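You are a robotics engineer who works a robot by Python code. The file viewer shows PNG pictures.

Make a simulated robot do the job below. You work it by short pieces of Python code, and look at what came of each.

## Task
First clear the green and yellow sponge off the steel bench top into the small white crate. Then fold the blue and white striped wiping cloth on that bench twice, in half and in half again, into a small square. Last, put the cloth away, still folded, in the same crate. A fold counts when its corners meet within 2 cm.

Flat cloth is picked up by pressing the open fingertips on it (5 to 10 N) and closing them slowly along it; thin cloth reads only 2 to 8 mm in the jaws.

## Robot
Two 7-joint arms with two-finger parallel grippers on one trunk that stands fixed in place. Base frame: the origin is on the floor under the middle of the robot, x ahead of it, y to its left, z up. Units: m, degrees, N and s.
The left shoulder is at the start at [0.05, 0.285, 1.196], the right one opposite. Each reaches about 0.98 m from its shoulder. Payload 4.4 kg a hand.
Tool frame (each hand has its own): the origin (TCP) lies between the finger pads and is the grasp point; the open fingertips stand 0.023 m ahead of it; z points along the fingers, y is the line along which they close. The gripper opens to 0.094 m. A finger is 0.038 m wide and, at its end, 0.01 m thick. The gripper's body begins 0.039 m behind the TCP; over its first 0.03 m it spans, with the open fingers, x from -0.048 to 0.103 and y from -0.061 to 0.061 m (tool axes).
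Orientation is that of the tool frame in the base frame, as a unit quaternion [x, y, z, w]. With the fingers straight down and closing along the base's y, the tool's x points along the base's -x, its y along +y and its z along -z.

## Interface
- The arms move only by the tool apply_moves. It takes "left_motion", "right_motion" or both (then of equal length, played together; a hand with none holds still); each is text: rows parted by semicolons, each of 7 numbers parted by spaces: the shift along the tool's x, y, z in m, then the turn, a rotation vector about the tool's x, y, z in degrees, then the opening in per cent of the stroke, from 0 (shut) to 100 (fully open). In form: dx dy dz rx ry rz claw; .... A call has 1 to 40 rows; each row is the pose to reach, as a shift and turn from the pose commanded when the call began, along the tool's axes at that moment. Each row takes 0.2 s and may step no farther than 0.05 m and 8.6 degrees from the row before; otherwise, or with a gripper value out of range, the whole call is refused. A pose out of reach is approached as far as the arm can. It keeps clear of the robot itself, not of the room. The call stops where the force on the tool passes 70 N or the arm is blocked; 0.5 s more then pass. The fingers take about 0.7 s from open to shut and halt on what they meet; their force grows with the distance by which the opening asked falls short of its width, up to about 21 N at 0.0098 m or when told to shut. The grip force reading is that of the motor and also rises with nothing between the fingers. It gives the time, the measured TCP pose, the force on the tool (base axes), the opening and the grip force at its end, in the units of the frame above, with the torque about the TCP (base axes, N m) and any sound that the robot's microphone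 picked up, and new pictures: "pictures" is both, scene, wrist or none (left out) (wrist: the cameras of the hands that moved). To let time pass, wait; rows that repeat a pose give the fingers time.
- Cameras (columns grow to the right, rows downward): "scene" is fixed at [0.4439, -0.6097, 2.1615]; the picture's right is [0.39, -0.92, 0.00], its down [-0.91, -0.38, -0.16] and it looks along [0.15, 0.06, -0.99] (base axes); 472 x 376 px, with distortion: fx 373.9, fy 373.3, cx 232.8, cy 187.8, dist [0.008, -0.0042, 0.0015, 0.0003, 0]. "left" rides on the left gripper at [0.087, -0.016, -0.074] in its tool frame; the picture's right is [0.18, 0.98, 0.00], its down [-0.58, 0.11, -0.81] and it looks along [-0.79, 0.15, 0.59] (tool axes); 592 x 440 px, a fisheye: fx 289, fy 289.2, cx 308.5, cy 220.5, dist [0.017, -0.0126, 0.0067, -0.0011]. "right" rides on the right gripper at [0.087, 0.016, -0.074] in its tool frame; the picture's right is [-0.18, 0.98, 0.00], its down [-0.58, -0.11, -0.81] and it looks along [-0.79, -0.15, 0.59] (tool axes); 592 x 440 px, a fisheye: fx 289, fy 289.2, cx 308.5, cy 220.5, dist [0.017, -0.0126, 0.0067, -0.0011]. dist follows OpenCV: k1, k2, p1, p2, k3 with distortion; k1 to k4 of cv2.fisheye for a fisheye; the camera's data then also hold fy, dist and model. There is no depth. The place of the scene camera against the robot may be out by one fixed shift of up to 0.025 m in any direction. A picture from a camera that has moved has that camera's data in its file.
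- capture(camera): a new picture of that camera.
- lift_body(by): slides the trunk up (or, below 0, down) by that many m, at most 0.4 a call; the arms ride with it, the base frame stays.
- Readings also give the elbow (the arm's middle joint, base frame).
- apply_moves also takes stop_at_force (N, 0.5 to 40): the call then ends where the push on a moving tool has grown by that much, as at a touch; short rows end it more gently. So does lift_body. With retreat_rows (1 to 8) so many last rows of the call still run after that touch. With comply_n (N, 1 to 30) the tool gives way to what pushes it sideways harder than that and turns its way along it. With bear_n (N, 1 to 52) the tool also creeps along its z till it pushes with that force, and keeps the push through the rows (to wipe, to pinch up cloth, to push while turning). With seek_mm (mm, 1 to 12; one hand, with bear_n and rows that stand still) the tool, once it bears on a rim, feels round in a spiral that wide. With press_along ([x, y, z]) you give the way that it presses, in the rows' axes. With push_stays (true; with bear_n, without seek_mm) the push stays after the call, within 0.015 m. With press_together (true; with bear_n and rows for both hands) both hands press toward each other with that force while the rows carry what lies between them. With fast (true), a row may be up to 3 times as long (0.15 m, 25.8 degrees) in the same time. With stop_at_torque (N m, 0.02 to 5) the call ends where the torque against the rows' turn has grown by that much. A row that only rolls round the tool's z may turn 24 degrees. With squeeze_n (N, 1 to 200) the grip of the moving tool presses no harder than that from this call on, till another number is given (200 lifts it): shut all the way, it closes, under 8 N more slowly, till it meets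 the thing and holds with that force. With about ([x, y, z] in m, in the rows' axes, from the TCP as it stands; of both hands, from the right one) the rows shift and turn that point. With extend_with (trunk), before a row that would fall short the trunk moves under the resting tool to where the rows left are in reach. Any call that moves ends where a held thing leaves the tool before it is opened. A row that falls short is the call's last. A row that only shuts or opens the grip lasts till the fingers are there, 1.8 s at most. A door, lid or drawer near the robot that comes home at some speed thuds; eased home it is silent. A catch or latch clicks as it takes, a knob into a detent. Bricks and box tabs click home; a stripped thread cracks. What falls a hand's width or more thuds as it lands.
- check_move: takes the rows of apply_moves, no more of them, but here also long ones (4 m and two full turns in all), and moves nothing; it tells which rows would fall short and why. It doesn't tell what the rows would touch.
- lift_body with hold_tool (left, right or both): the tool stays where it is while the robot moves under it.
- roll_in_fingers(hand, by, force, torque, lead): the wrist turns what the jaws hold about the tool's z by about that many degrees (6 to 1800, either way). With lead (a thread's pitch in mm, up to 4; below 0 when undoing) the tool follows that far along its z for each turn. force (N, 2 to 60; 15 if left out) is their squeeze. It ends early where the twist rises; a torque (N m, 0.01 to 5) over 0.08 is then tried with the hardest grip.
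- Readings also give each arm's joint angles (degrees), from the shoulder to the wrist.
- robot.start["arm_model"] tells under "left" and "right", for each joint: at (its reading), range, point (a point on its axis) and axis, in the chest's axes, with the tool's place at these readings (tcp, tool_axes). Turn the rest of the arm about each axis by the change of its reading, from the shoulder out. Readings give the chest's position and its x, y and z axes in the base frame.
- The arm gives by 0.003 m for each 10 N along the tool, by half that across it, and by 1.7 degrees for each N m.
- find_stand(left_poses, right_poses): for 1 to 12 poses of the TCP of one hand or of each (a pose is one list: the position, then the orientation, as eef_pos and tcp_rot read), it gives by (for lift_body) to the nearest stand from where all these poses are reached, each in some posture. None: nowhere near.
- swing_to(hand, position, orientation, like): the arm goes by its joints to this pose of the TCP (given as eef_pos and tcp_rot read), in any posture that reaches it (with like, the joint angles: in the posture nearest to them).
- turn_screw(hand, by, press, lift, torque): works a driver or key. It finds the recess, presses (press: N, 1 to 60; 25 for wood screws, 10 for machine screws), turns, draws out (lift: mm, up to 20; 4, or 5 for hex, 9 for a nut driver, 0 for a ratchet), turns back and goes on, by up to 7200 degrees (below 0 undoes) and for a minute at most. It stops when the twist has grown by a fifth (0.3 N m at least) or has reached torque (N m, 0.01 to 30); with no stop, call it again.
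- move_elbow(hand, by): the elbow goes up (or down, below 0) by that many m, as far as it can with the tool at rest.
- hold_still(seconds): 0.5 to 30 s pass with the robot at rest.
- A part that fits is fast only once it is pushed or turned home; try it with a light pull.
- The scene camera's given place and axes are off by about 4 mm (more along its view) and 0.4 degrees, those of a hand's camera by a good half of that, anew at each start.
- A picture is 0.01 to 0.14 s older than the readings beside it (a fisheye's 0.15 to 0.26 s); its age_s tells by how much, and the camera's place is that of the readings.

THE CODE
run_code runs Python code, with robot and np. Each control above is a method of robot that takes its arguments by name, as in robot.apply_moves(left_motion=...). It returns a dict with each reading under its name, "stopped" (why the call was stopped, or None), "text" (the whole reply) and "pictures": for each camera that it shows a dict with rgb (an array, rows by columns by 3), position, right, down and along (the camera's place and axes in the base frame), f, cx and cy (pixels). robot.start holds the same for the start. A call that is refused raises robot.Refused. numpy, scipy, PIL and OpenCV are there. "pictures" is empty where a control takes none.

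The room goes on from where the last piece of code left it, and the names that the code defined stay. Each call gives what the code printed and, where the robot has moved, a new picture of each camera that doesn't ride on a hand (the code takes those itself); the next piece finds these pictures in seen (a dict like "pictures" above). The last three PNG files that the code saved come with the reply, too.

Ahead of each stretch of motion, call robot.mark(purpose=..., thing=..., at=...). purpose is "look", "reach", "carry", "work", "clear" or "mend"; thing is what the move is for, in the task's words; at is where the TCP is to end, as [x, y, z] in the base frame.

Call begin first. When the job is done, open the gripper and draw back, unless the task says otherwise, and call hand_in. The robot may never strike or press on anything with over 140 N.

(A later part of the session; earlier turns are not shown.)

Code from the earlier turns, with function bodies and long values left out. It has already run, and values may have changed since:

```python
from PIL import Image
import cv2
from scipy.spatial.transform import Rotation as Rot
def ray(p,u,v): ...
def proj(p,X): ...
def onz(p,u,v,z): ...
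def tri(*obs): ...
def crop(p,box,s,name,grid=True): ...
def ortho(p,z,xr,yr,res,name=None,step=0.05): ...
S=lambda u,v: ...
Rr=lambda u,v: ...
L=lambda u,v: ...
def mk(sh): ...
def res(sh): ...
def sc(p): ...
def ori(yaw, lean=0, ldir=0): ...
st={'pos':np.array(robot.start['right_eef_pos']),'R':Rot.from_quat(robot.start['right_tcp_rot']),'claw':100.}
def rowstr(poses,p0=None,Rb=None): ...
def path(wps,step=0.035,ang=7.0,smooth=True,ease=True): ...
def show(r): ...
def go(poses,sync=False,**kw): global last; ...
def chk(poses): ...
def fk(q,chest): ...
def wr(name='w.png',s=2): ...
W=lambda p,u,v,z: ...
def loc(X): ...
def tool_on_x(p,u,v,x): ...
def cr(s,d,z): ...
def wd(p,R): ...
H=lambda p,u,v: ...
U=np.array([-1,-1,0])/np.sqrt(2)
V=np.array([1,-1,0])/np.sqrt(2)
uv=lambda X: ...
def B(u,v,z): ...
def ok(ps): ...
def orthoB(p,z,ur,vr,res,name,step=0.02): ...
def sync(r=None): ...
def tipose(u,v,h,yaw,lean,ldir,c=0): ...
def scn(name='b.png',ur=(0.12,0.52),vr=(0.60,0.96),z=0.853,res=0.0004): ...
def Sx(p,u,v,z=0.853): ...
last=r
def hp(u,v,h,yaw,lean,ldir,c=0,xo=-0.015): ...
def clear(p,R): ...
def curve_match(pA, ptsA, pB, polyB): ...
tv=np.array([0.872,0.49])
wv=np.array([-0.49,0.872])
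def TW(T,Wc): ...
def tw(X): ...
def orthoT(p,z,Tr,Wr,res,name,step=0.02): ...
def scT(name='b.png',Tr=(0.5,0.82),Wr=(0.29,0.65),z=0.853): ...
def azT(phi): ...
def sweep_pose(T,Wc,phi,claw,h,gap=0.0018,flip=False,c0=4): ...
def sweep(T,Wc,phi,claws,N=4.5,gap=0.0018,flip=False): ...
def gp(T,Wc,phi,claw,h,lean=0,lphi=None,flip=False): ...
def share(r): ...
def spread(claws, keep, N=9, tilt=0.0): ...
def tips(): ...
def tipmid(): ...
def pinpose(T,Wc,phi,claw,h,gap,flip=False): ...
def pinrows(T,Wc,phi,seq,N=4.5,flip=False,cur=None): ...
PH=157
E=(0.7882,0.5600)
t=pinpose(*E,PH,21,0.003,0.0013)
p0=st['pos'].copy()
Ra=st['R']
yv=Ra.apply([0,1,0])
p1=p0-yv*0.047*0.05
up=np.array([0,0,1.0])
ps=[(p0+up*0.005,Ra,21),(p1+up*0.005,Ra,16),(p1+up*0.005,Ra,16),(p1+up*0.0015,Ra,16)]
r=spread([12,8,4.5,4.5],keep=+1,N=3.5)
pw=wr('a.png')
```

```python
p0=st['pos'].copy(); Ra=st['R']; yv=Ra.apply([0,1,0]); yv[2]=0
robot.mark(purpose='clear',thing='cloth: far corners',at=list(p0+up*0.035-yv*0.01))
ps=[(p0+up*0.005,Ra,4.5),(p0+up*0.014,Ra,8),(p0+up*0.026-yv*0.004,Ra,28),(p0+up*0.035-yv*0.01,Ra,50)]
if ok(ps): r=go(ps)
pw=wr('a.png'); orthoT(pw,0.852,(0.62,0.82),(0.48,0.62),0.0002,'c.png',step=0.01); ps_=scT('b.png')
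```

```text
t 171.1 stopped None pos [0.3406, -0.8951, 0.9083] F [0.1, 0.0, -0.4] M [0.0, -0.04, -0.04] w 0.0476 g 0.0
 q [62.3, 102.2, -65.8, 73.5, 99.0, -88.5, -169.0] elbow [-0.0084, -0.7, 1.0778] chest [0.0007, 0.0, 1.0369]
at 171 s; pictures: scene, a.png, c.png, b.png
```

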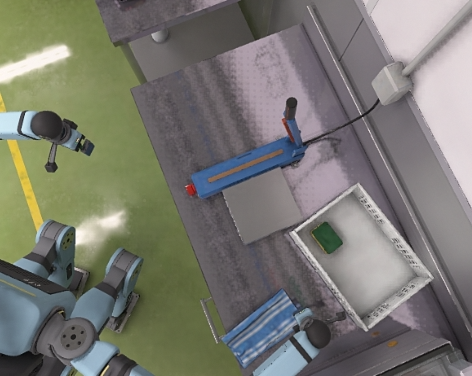

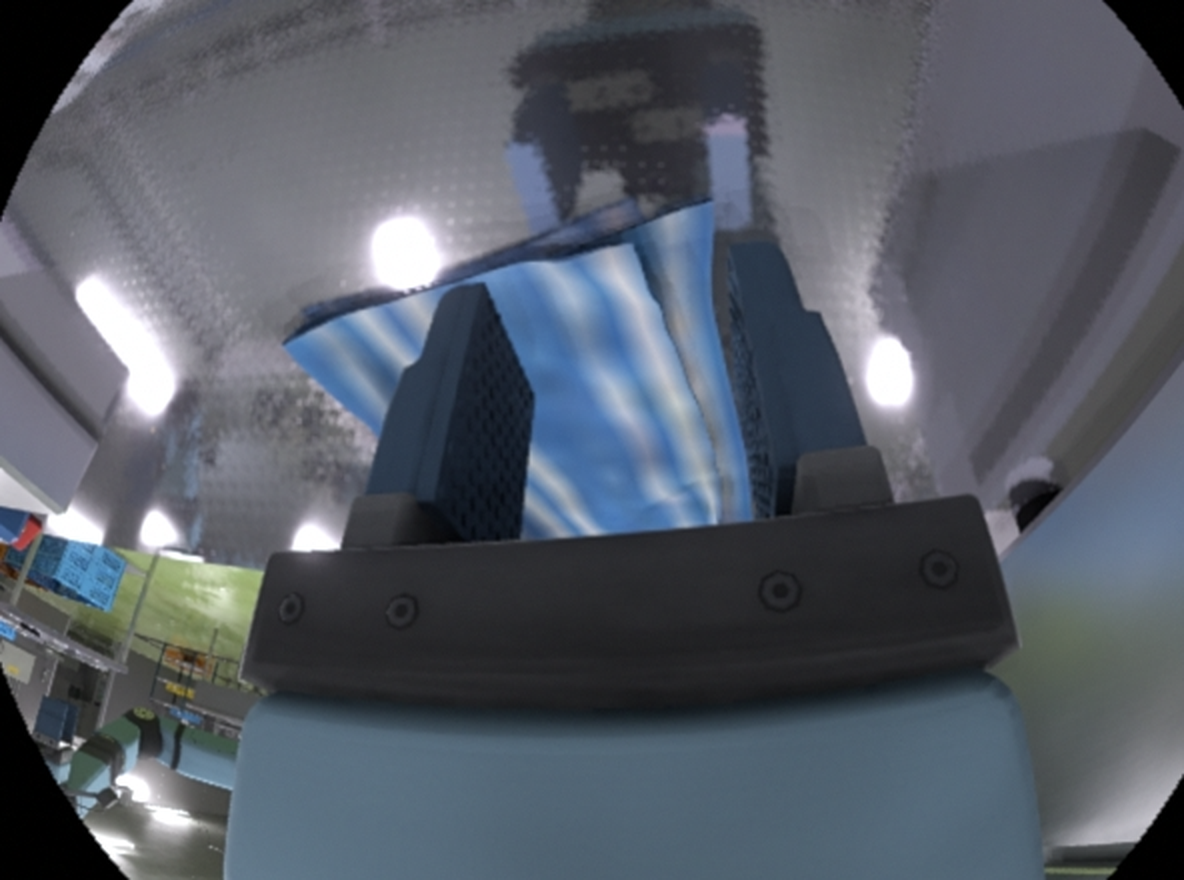

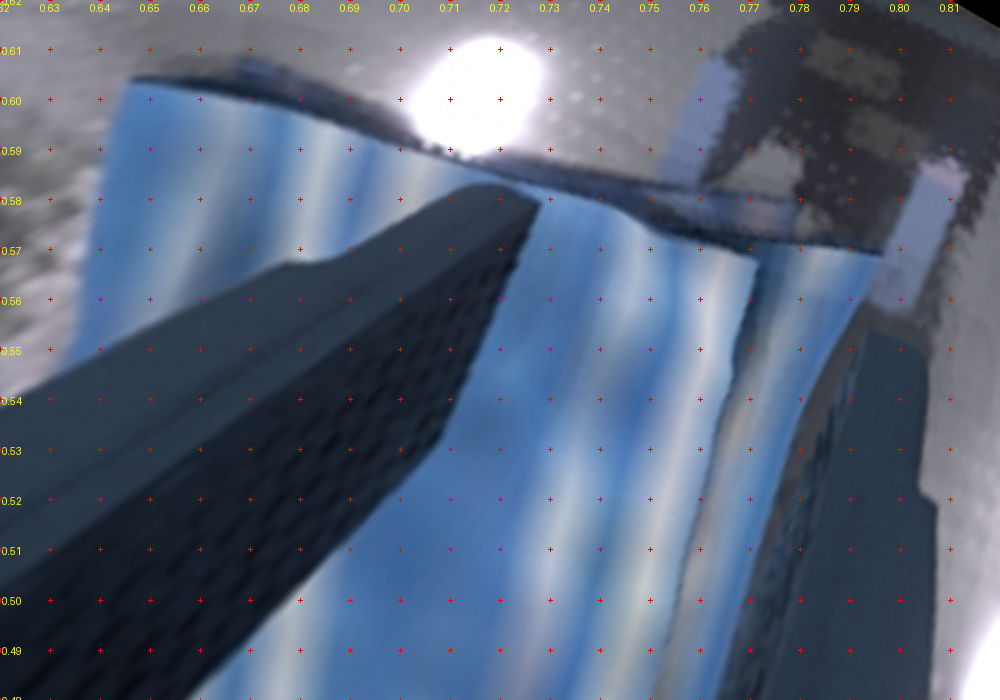

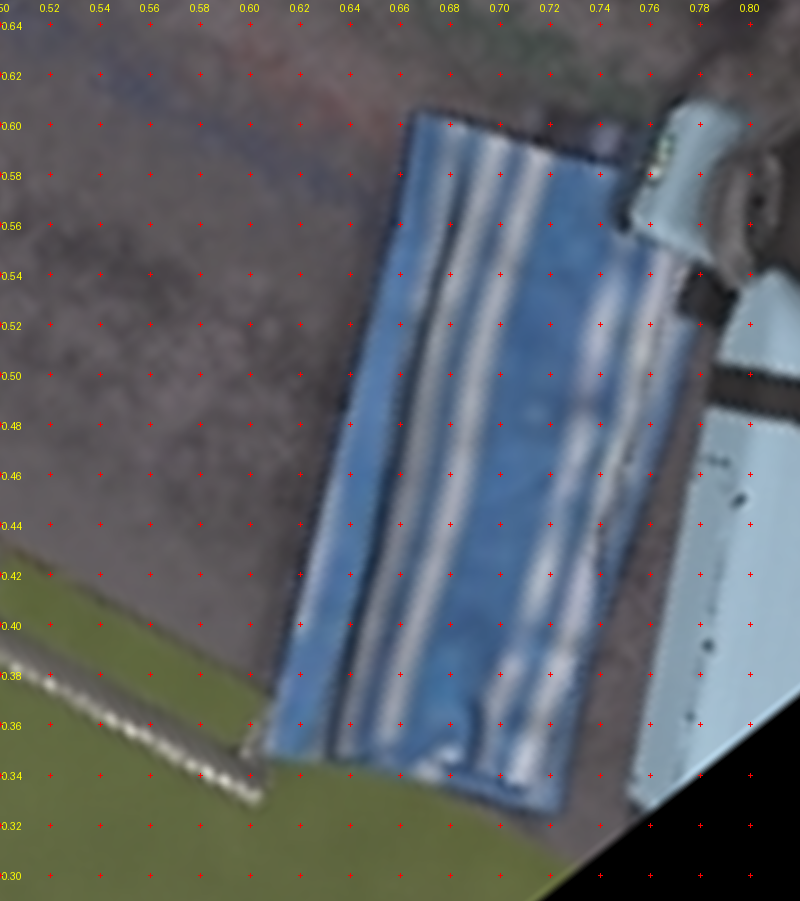

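```python
t=gp(0.682,0.375,125,65,0.045)
robot.mark(purpose='reach',thing='cloth: near corner of the upper layer',at=list(gp(0.682,0.375,125,65,0.002)[0]))
ps=path([t],step=0.04)
if ok(ps): r=go(ps)
pw=wr('a.png'); orthoT(pw,0.852,(0.58,0.78),(0.30,0.48),0.0002,'c.png',step=0.01)
```

```text
t 172.9 stopped None pos [0.1764, -0.7577, 0.9163] F [-0.3, 0.2, -0.5] M [-0.03, 0.0, -0.02] w 0.0603 g 0.0
 q [63.7, 132.1, -76.1, 112.1, 103.6, -78.1, -128.8] elbow [-0.1841, -0.6121, 1.1566] chest [0.0002, 0.0003, 1.0342]
at 173 s; pictures: scene, a.png, c.png
```

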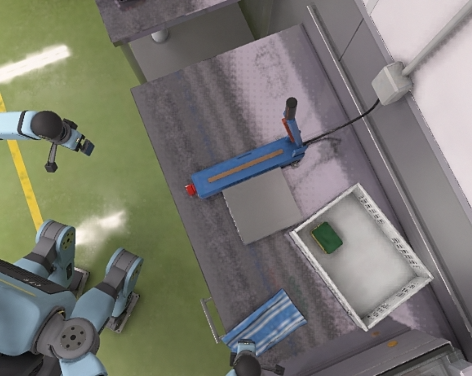

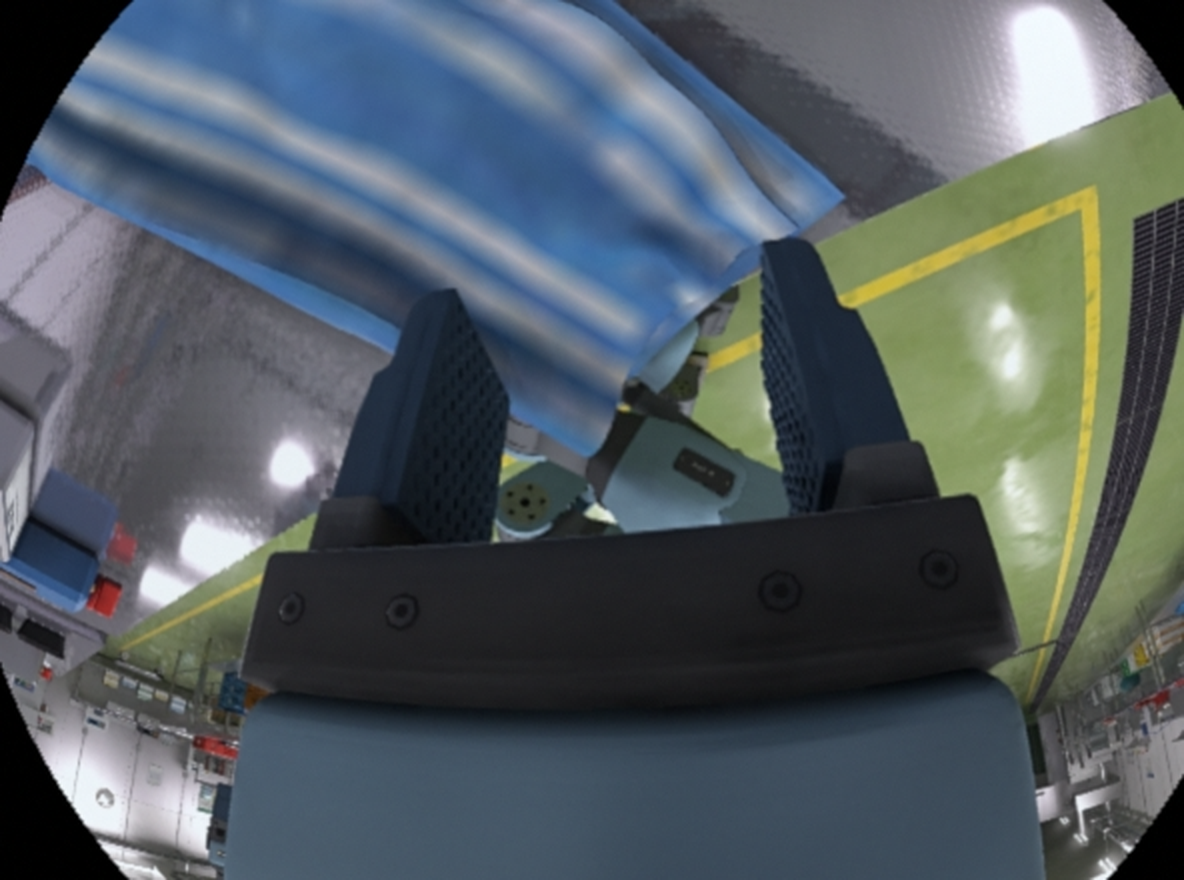

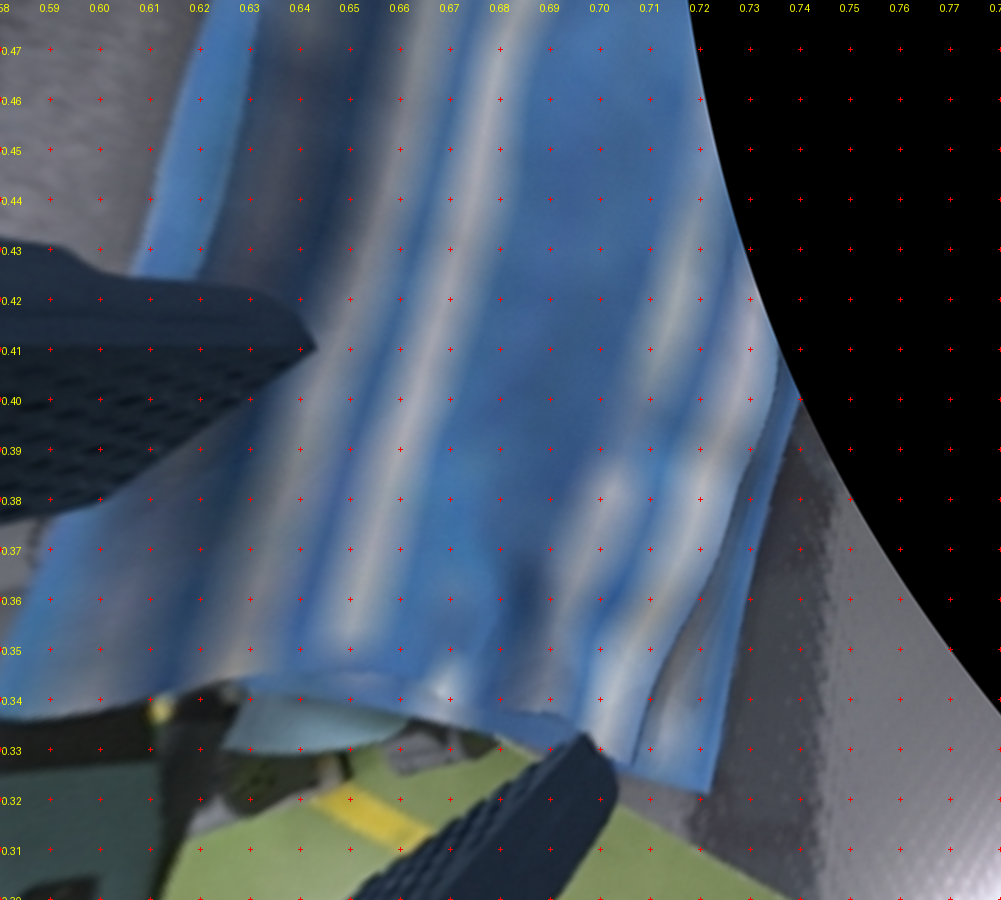

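```python
def wavg(n=6):
    ims=[robot.capture(camera='right')['pictures']['right'] for _ in range(n)]
    pa=dict(ims[0]); pa['rgb']=np.mean([x['rgb'].astype(float) for x in ims],0).astype(np.uint8); return pa
def zoom(p,x0,y0,x1,y1,name,s=6,gain=1.0):
    a=p['rgb'][y0//2:y1//2,x0//2:x1//2].astype(float)*gain
    im=Image.fromarray(np.clip(a,0,255).astype(np.uint8)); im.resize((im.width*s,im.height*s),Image.LANCZOS).save(name)
pa=wavg(); zoom(pa,540,100,900,470,'a.png',6,1.3)
```

```text
at 173 s; pictures: a.png
```

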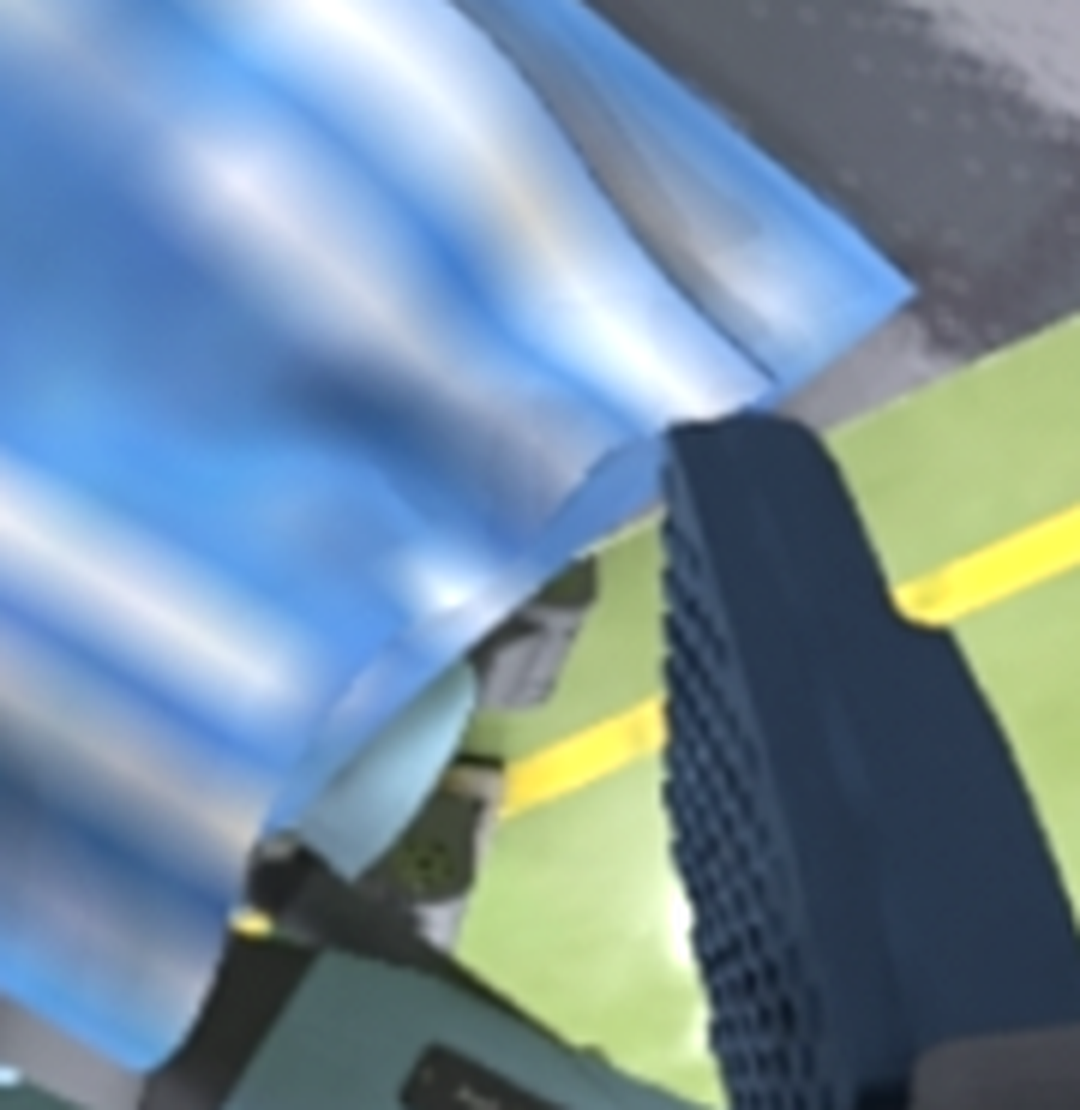

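```python
P=(0.656,0.399)
t=pinpose(*P,-45,61,0.004,0.0002,flip=True)
robot.mark(purpose='work',thing='cloth: smooth the near upper corner onto the lower one',at=list(t[0]))
ps=path([(t[0]+up*0.02,t[1],61),t],step=0.015)
if ok(ps):
    r=go(ps)
    r=go([(t[0],t[1],61)]*4,bear_n=7,sync=True); share(r); tips()
pw=wr('a.png'); orthoT(pw,0.852,(0.58,0.78),(0.30,0.48),0.0002,'c.png',step=0.01)
```

```text
t 174.0 stopped None pos [0.1784, -0.7555, 0.8764] F [0.1, 0.8, 1.7] M [-0.01, 0.01, 0.02] w 0.0577 g 0.0
 q [64.4, 130.3, -81.6, 112.9, 100.4, -73.7, -137.3] elbow [-0.1812, -0.6177, 1.1504] chest [0.0003, 0.0004, 1.0342]
t 174.9 stopped None pos [0.1784, -0.7553, 0.8759] F [-0.1, -0.4, 6.0] M [0.03, -0.03, 0.01] w 0.0574 g 0.0
 q [64.5, 130.3, -81.7, 112.9, 100.4, -73.5, -137.3] elbow [-0.1814, -0.6179, 1.1513] chest [-0.0009, 0.0007, 1.0362]
 synced; err 0.0024

F tool [ 0.31  0.36 -6.  ] centre of load x,y -0.0031 -0.0082 half span 0.0332 y axis phi -45
  tip -1 [0.6559 0.399  0.8525]
  tip 1 [0.703  0.3523 0.8533]
at 175 s; pictures: scene, a.png, c.png
```

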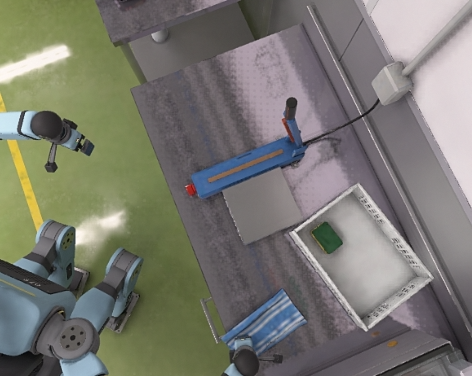

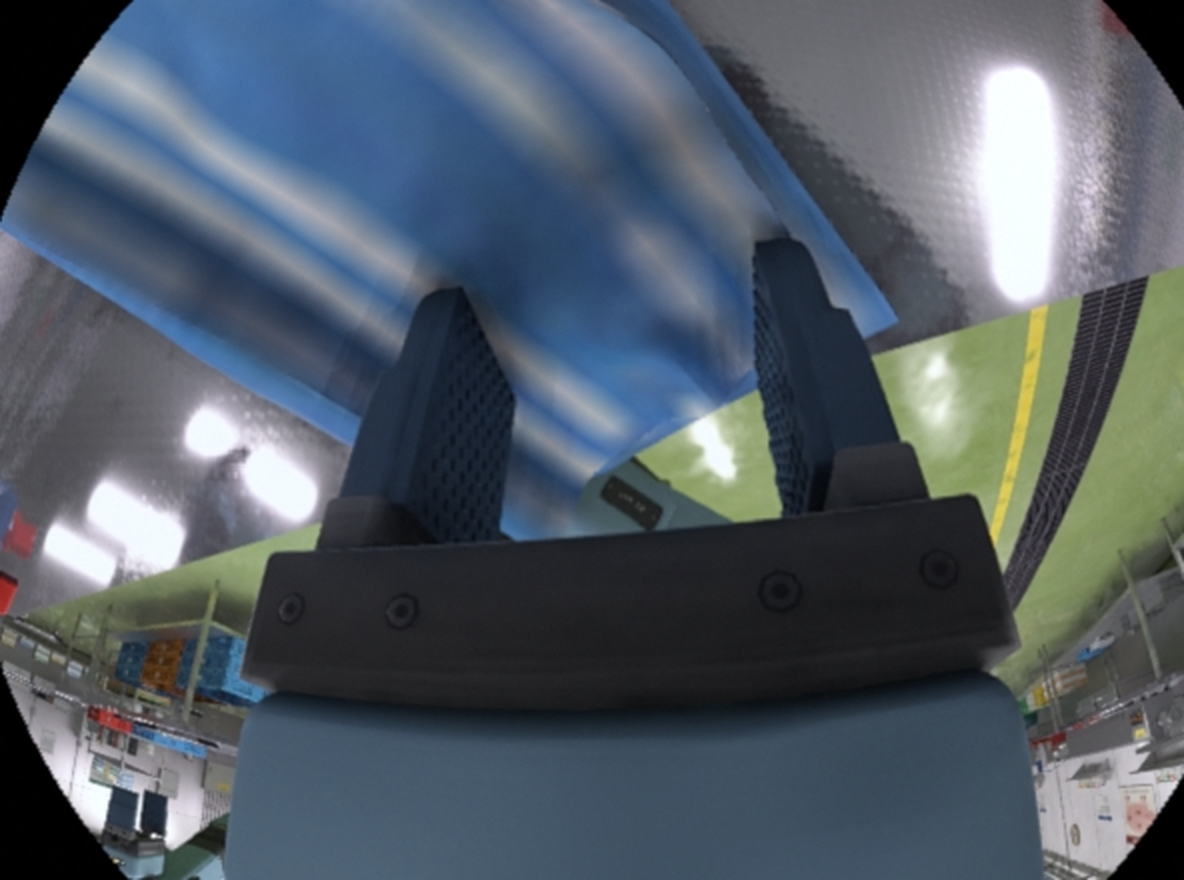

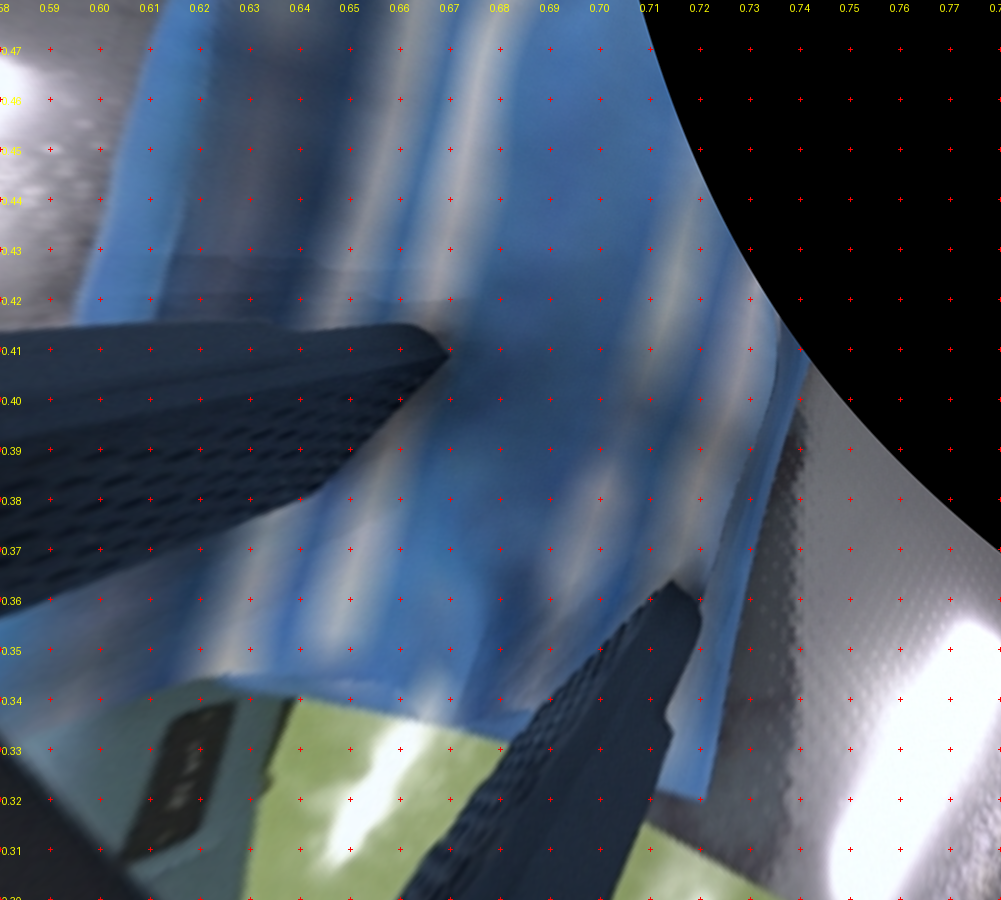

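```python
r=spread([66,71,75,75],keep=-1,N=7,tilt=-0.4); tips()
pw=wr('a.png'); orthoT(pw,0.852,(0.58,0.78),(0.30,0.48),0.0002,'c.png',step=0.01)
```

```text
t 175.9 stopped None pos [0.1724, -0.7589, 0.8755] F [1.6, -0.5, 6.5] M [0.06, -0.17, 0.0] w 0.0708 g 0.0
 q [64.6, 130.8, -82.1, 112.5, 100.6, -73.5, -138.2] elbow [-0.1819, -0.6165, 1.1504] chest [-0.0008, 0.0007, 1.0362]
 synced; err 0.0006

F tool [ 1.23 -1.06 -6.51] centre of load x,y 0.0005 -0.0235 half span 0.0399 y axis phi -45
  tip -1 [0.6563 0.3989 0.852 ]
  tip 1 [0.7129 0.3427 0.853 ]
at 176 s; pictures: scene, a.png, c.png
```

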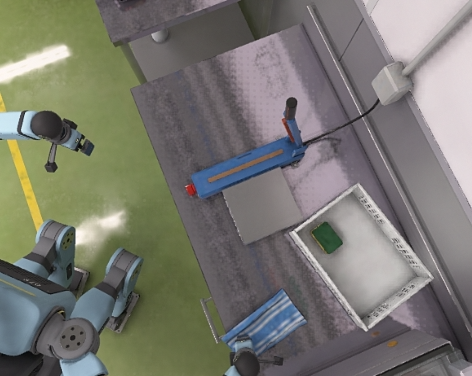

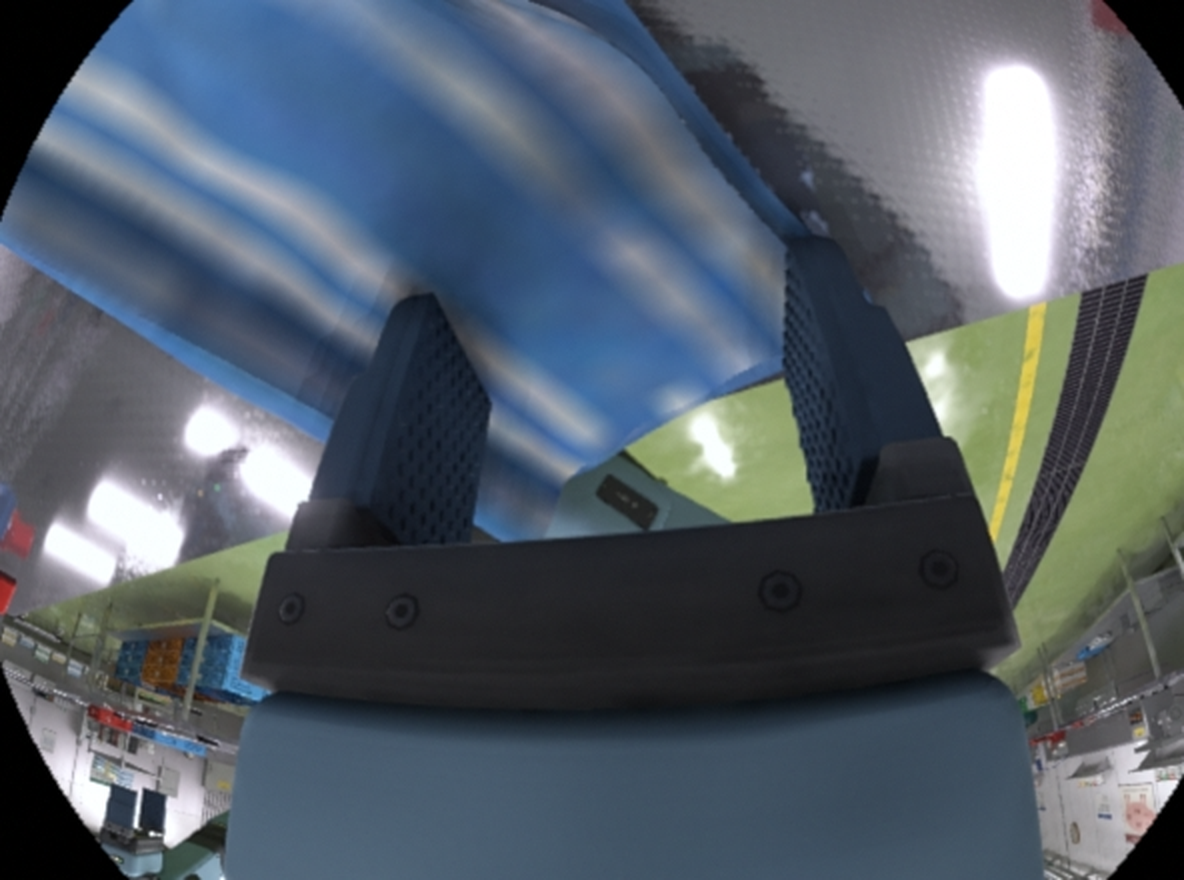

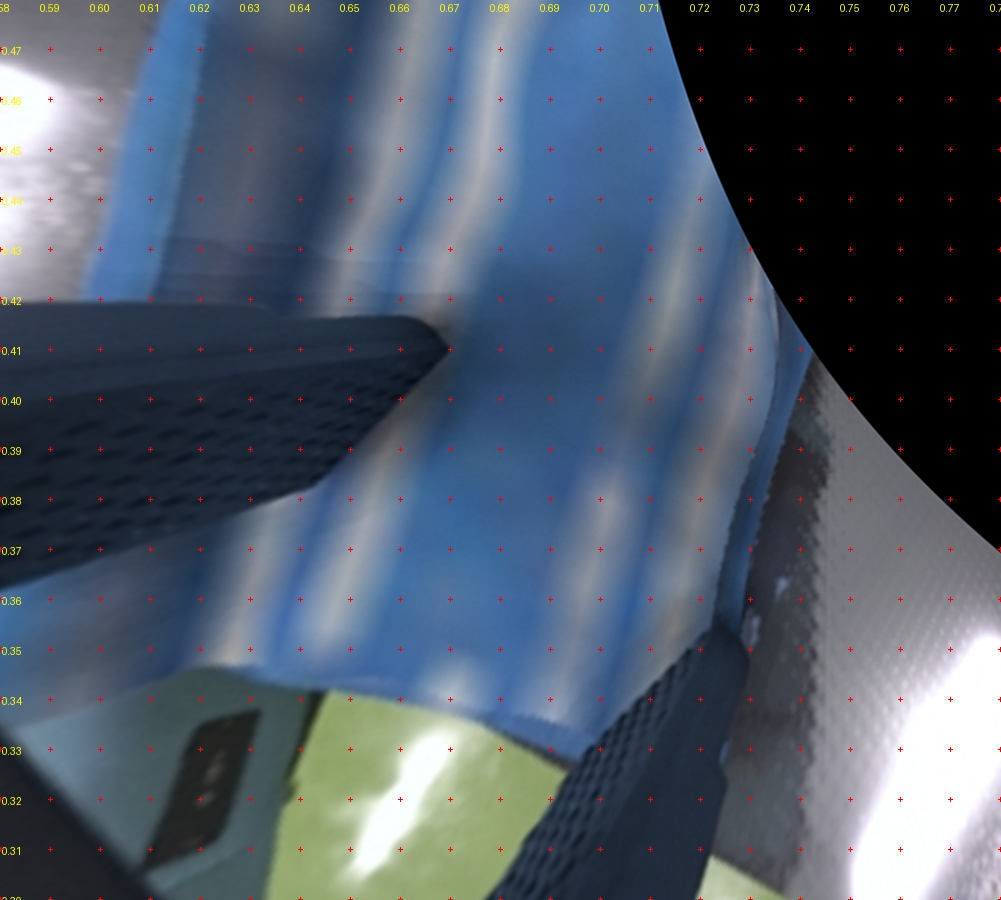

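```python
p0=st['pos'].copy(); Ra=st['R']
t=gp(0.685,0.385,118,75,0.05)
robot.mark(purpose='reach',thing='cloth: far end, for the second fold',at=list(gp(0.725,0.565,78,42,0.002)[0]))
ps=path([(p0+up*0.02,Ra,75),t],step=0.02)
if ok(ps): r=go(ps)
pw=wr('a.png'); orthoT(pw,0.852,(0.58,0.78),(0.30,0.48),0.0002,'c.png',step=0.01); ps_=scT('b.png',Tr=(0.55,0.87))
```

```text
t 177.2 stopped None pos [0.185, -0.7637, 0.9198] F [0.7, -0.3, 0.1] M [0.04, -0.01, -0.03] w 0.0711 g 0.0
 q [61.9, 130.9, -74.7, 110.8, 104.6, -78.1, -121.8] elbow [-0.1763, -0.6146, 1.1623] chest [0.0004, 0.0006, 1.0356]
at 177 s; pictures: scene, a.png, c.png, b.png
```

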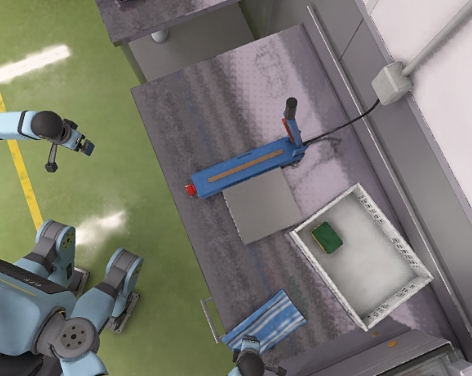

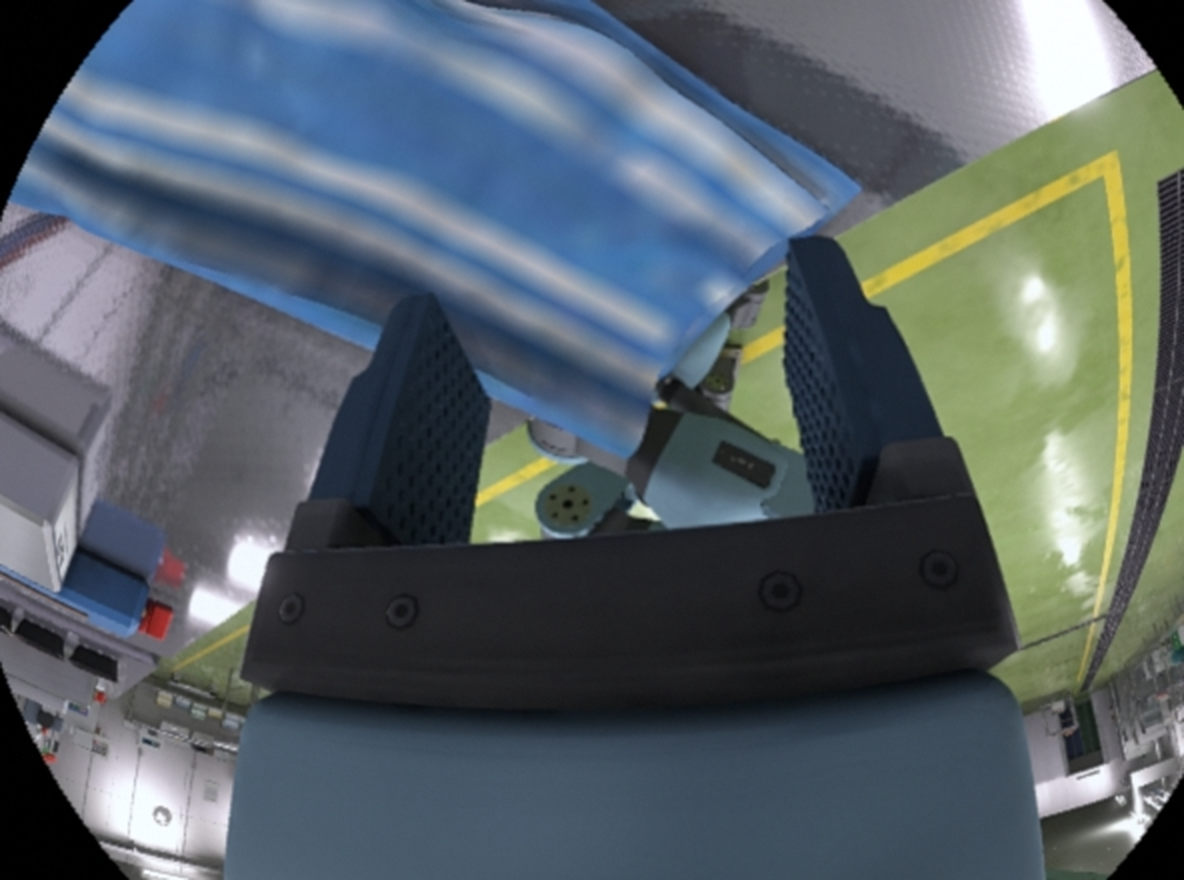

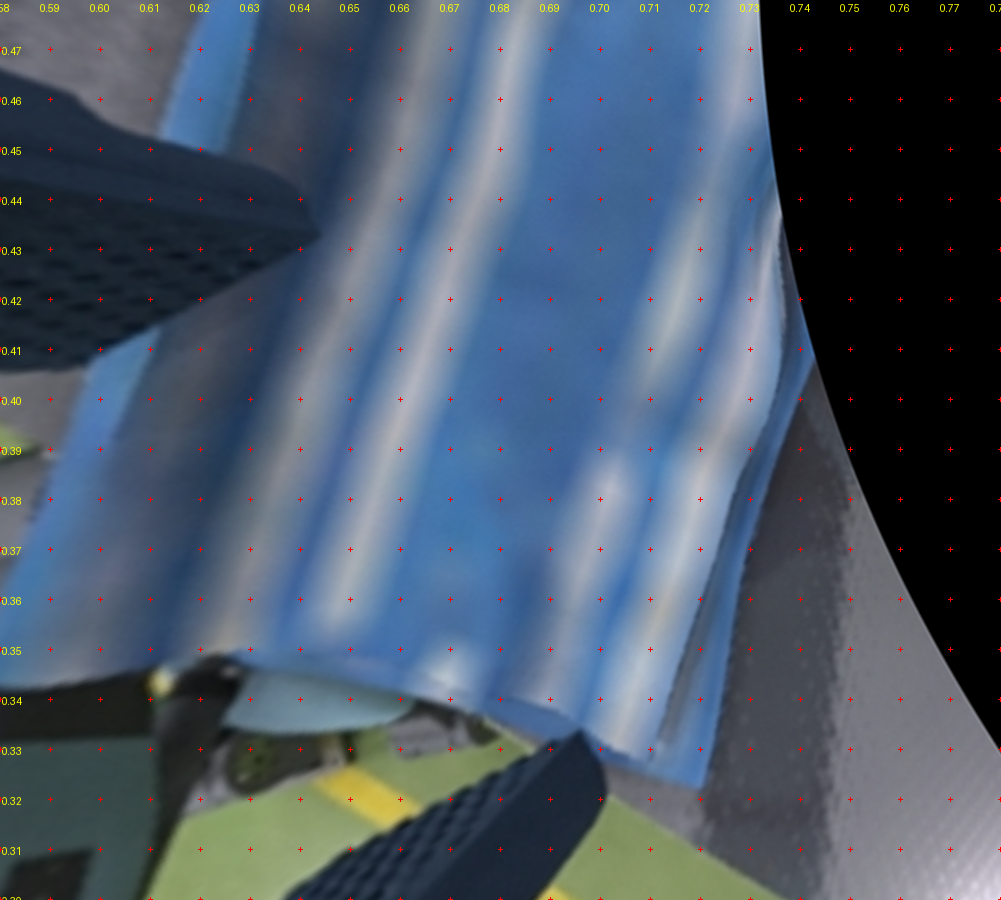

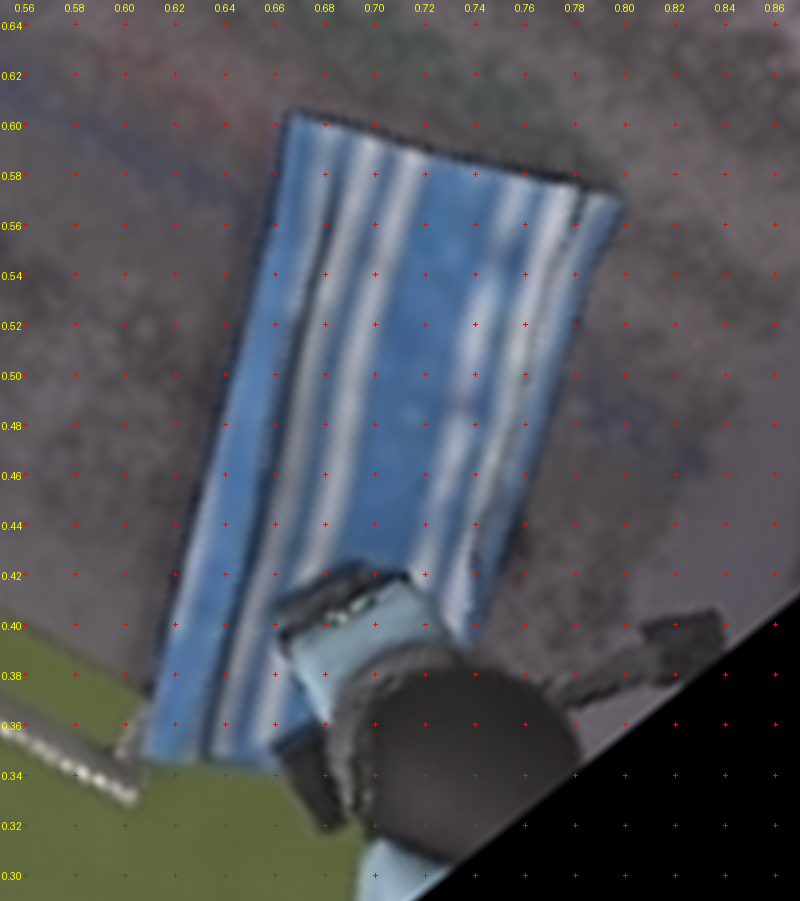

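```python
PE=75.5; eE=np.array([np.cos(np.radians(PE)),np.sin(np.radians(PE))]); nE=np.array([eE[1],-eE[0]]); OE=np.array([0.663,0.338])
def AB(a,b): q=OE+a*eE+b*nE; return q[0],q[1]
def ab(X):
    T_,W_,z=tw(np.asarray(X)); q=np.array([T_,W_])-OE; return np.array([q@eE,q@nE,z-0.851]).round(4)
def orthoE(p,z,ar,br,res,name,step=0.01):
    from PIL import ImageDraw
    bs=np.arange(br[0],br[1],res); as_=np.arange(ar[1],ar[0],-res); bg,ag=np.meshgrid(bs,as_)
    Tg=OE[0]+ag*eE[0]+bg*nE[0]; Wg=OE[1]+ag*eE[1]+bg*nE[1]
    ug=Tg*tv[0]+Wg*wv[0]; vg=Tg*tv[1]+Wg*wv[1]
    pts=ug.reshape(-1,1)*U+vg.reshape(-1,1)*V+np.array([0,0,z])
    m=proj(p,pts).astype(np.float32)
    out=cv2.remap(p['rgb'],m[:,0].reshape(Tg.shape),m[:,1].reshape(Tg.shape),cv2.INTER_CUBIC)
    im=Image.fromarray(out); d=ImageDraw.Draw(im)
    for v in np.arange(np.ceil(ar[0]/step)*step,ar[1],step):
        rr=(ar[1]-v)/res; d.text((2,rr-5),f'{v:.2f}',fill='yellow')
        for u in np.arange(np.ceil(br[0]/step)*step,br[1],step):
            c=(u-br[0])/res; d.line([c-2,rr,c+2,rr],fill='red'); d.line([c,rr-2,c,rr+2],fill='red')
    for u in np.arange(np.ceil(br[0]/step)*step,br[1],step): d.text(((u-br[0])/res-10,2),f'{u:.2f}',fill='yellow')
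    im.save(name); return out
def scE(name='b.png',ar=(-0.04,0.32),br=(-0.13,0.15),z=0.853):
    ps_=[robot.capture(camera='scene')['pictures']['scene'] for _ in range(4)]
    p=sc(ps_[0]); p['rgb']=np.mean([x['rgb'].astype(float) for x in ps_],0).astype(np.uint8)
    orthoE(p,z,ar,br,0.0004,name,0.02); return p
def tipsE():
    R=Rot.from_quat(last['right_tcp_rot']); p=np.array(last['right_eef_pos']); w=last['right_width']
    for s in (-1,1): print('  tip',s,ab(p+R.apply([0,s*(w/2+0.0045),0.023])))
def ep(a,b,h,claw,lean=0,dphi=0):
    # lean>0: wrist toward -e
    return gp(*AB(a,b),PE+dphi,claw,h,lean,lphi=PE+180)
t=ep(0.233,0.008,0.02,35)
ps=path([ep(0.16,0.008,0.05,45,dphi=10),t],step=0.035)
if ok(ps): r=go(ps); tipsE()
pw=wr('a.png'); orthoE(pw,0.852,(0.10,0.30),(-0.10,0.10),0.0002,'c.png'); ps_=scE()
```

```text
t 179.6 stopped None pos [0.3446, -0.8539, 0.8885] F [-0.2, 0.4, -0.2] M [0.02, 0.02, -0.01] w 0.0332 g 0.3
 q [51.0, 105.6, -61.5, 82.9, 100.9, -82.3, -80.7] elbow [-0.0166, -0.694, 1.1004] chest [0.0003, 0.0006, 1.0356]
 synced; err 0.0055

  tip -1 [0.255  0.008  0.0144]
  tip 1 [0.2128 0.0079 0.0146]
at 180 s; pictures: scene, a.png, c.png, b.png
```

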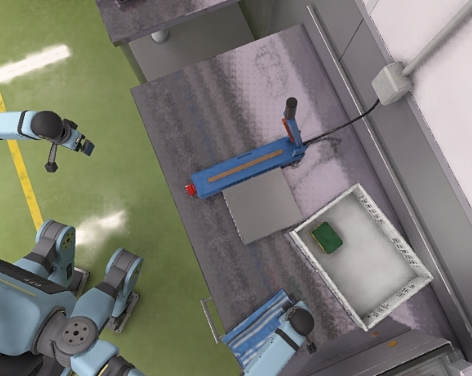

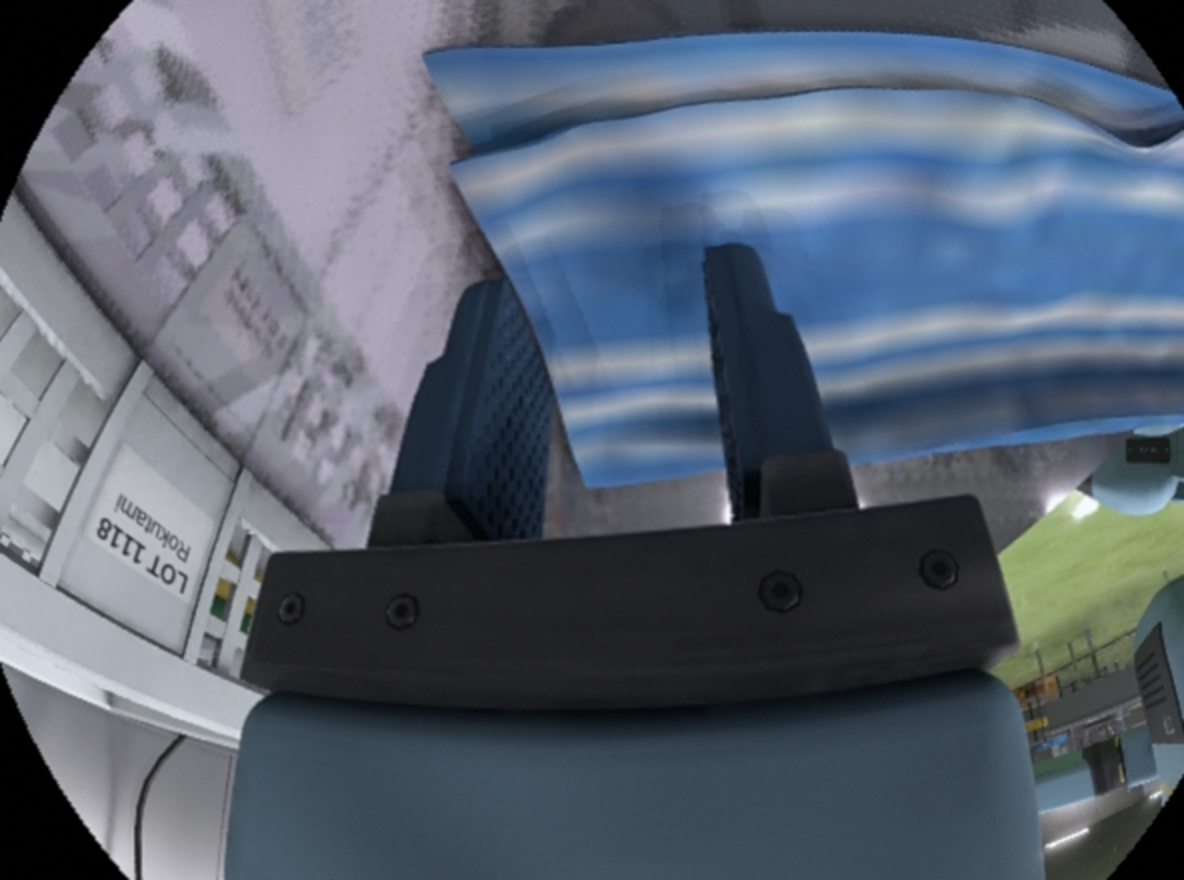

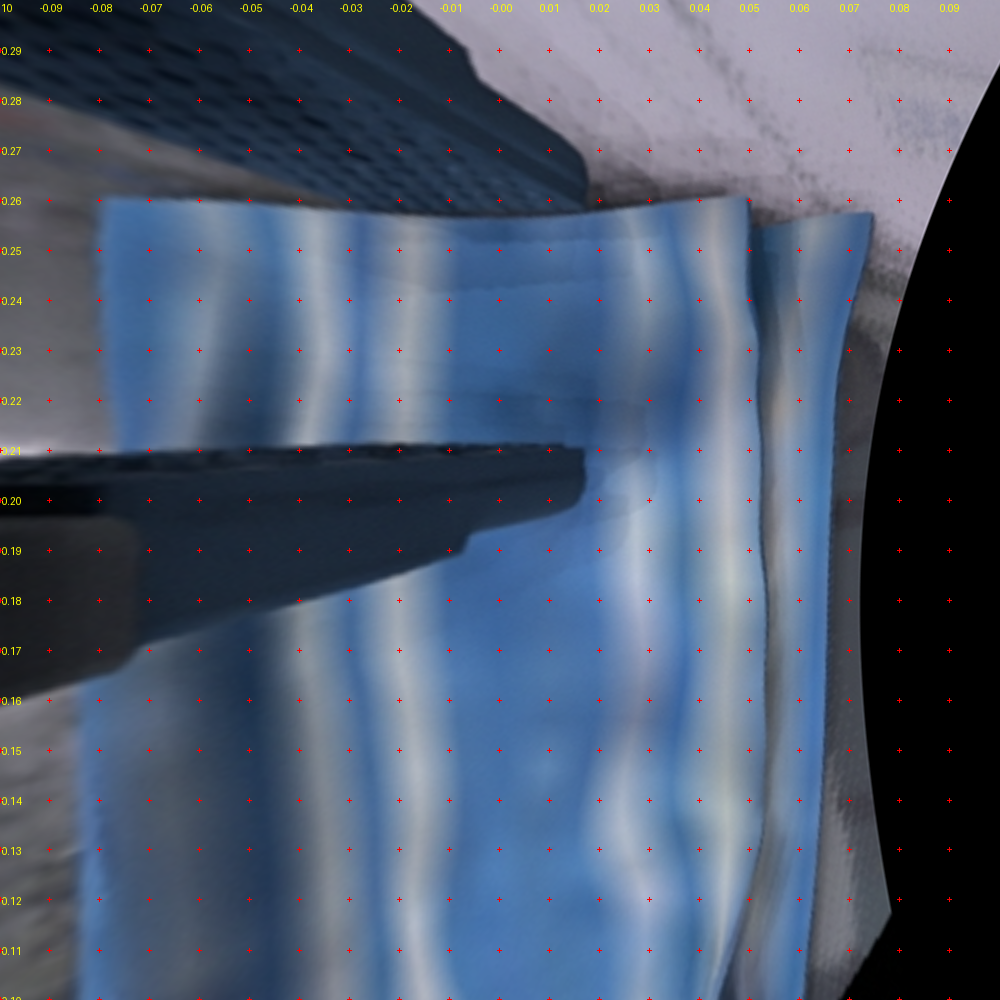

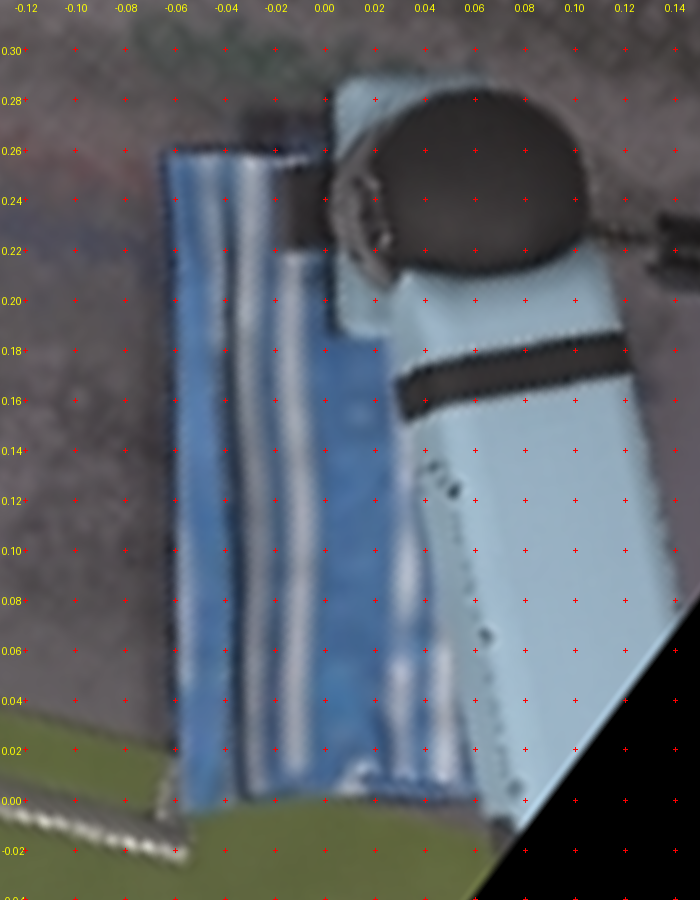

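```python
t=ep(0.2308,0.008,0.003,35)
ps=[ep(0.2308,0.008,0.009,35),t]
if ok(ps):
    r=go(ps)
    r=go([t]*3,bear_n=7,sync=True); share(r); tipsE()
    robot.mark(purpose='work',thing='cloth: second fold',at=list(ep(0.09,0.008,0.01,0,40)[0]))
    r=spread([30,25,20,15,10,5,0,0,0],keep=-1,N=7); tipsE()
pw=wr('a.png'); orthoE(pw,0.852,(0.10,0.30),(-0.10,0.10),0.0002,'c.png'); ps_=scE()
```

```text
t 180.4 stopped None pos [0.3414, -0.8519, 0.8765] F [0.6, 0.3, 0.7] M [-0.01, 0.01, 0.0] w 0.0333 g 0.1
 q [50.7, 105.9, -62.9, 83.5, 101.3, -80.6, -80.7] elbow [-0.0178, -0.693, 1.1028] chest [0.0003, 0.0006, 1.0356]
t 181.2 stopped None pos [0.3405, -0.8517, 0.8747] F [0.3, -1.0, 7.3] M [-0.07, -0.08, 0.02] w 0.0332 g 0.0
 q [50.7, 105.8, -63.4, 83.5, 101.3, -79.8, -80.7] elbow [-0.0178, -0.693, 1.1028] chest [0.0004, 0.0003, 1.034]
 synced; err 0.0029

F tool [ 0.71 -0.76 -7.3 ] centre of load x,y 0.0005 -0.0119 half span 0.0211 y axis phi -104
  tip -1 [0.2504 0.0082 0.0007]
  tip 1 [0.2082 0.0081 0.0007]
t 183.2 stopped None pos [0.3557, -0.8591, 0.8761] F [-1.8, 0.3, 6.9] M [0.05, -0.02, 0.01] w 0.0082 g 7.0
 q [50.5, 103.6, -61.8, 80.8, 100.1, -81.0, -81.6] elbow [-0.0102, -0.6971, 1.0947] chest [0.0003, 0.0005, 1.0339]
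 synced; err 0.0019

F tool [ 0.65  1.68 -6.91] centre of load x,y -0.0099 -0.0045 half span 0.0086 y axis phi -104
  tip -1 [0.2549 0.0069 0.0021]
  tip 1 [0.2376 0.007  0.0021]
at 183 s; pictures: scene, a.png, c.png, b.png
```

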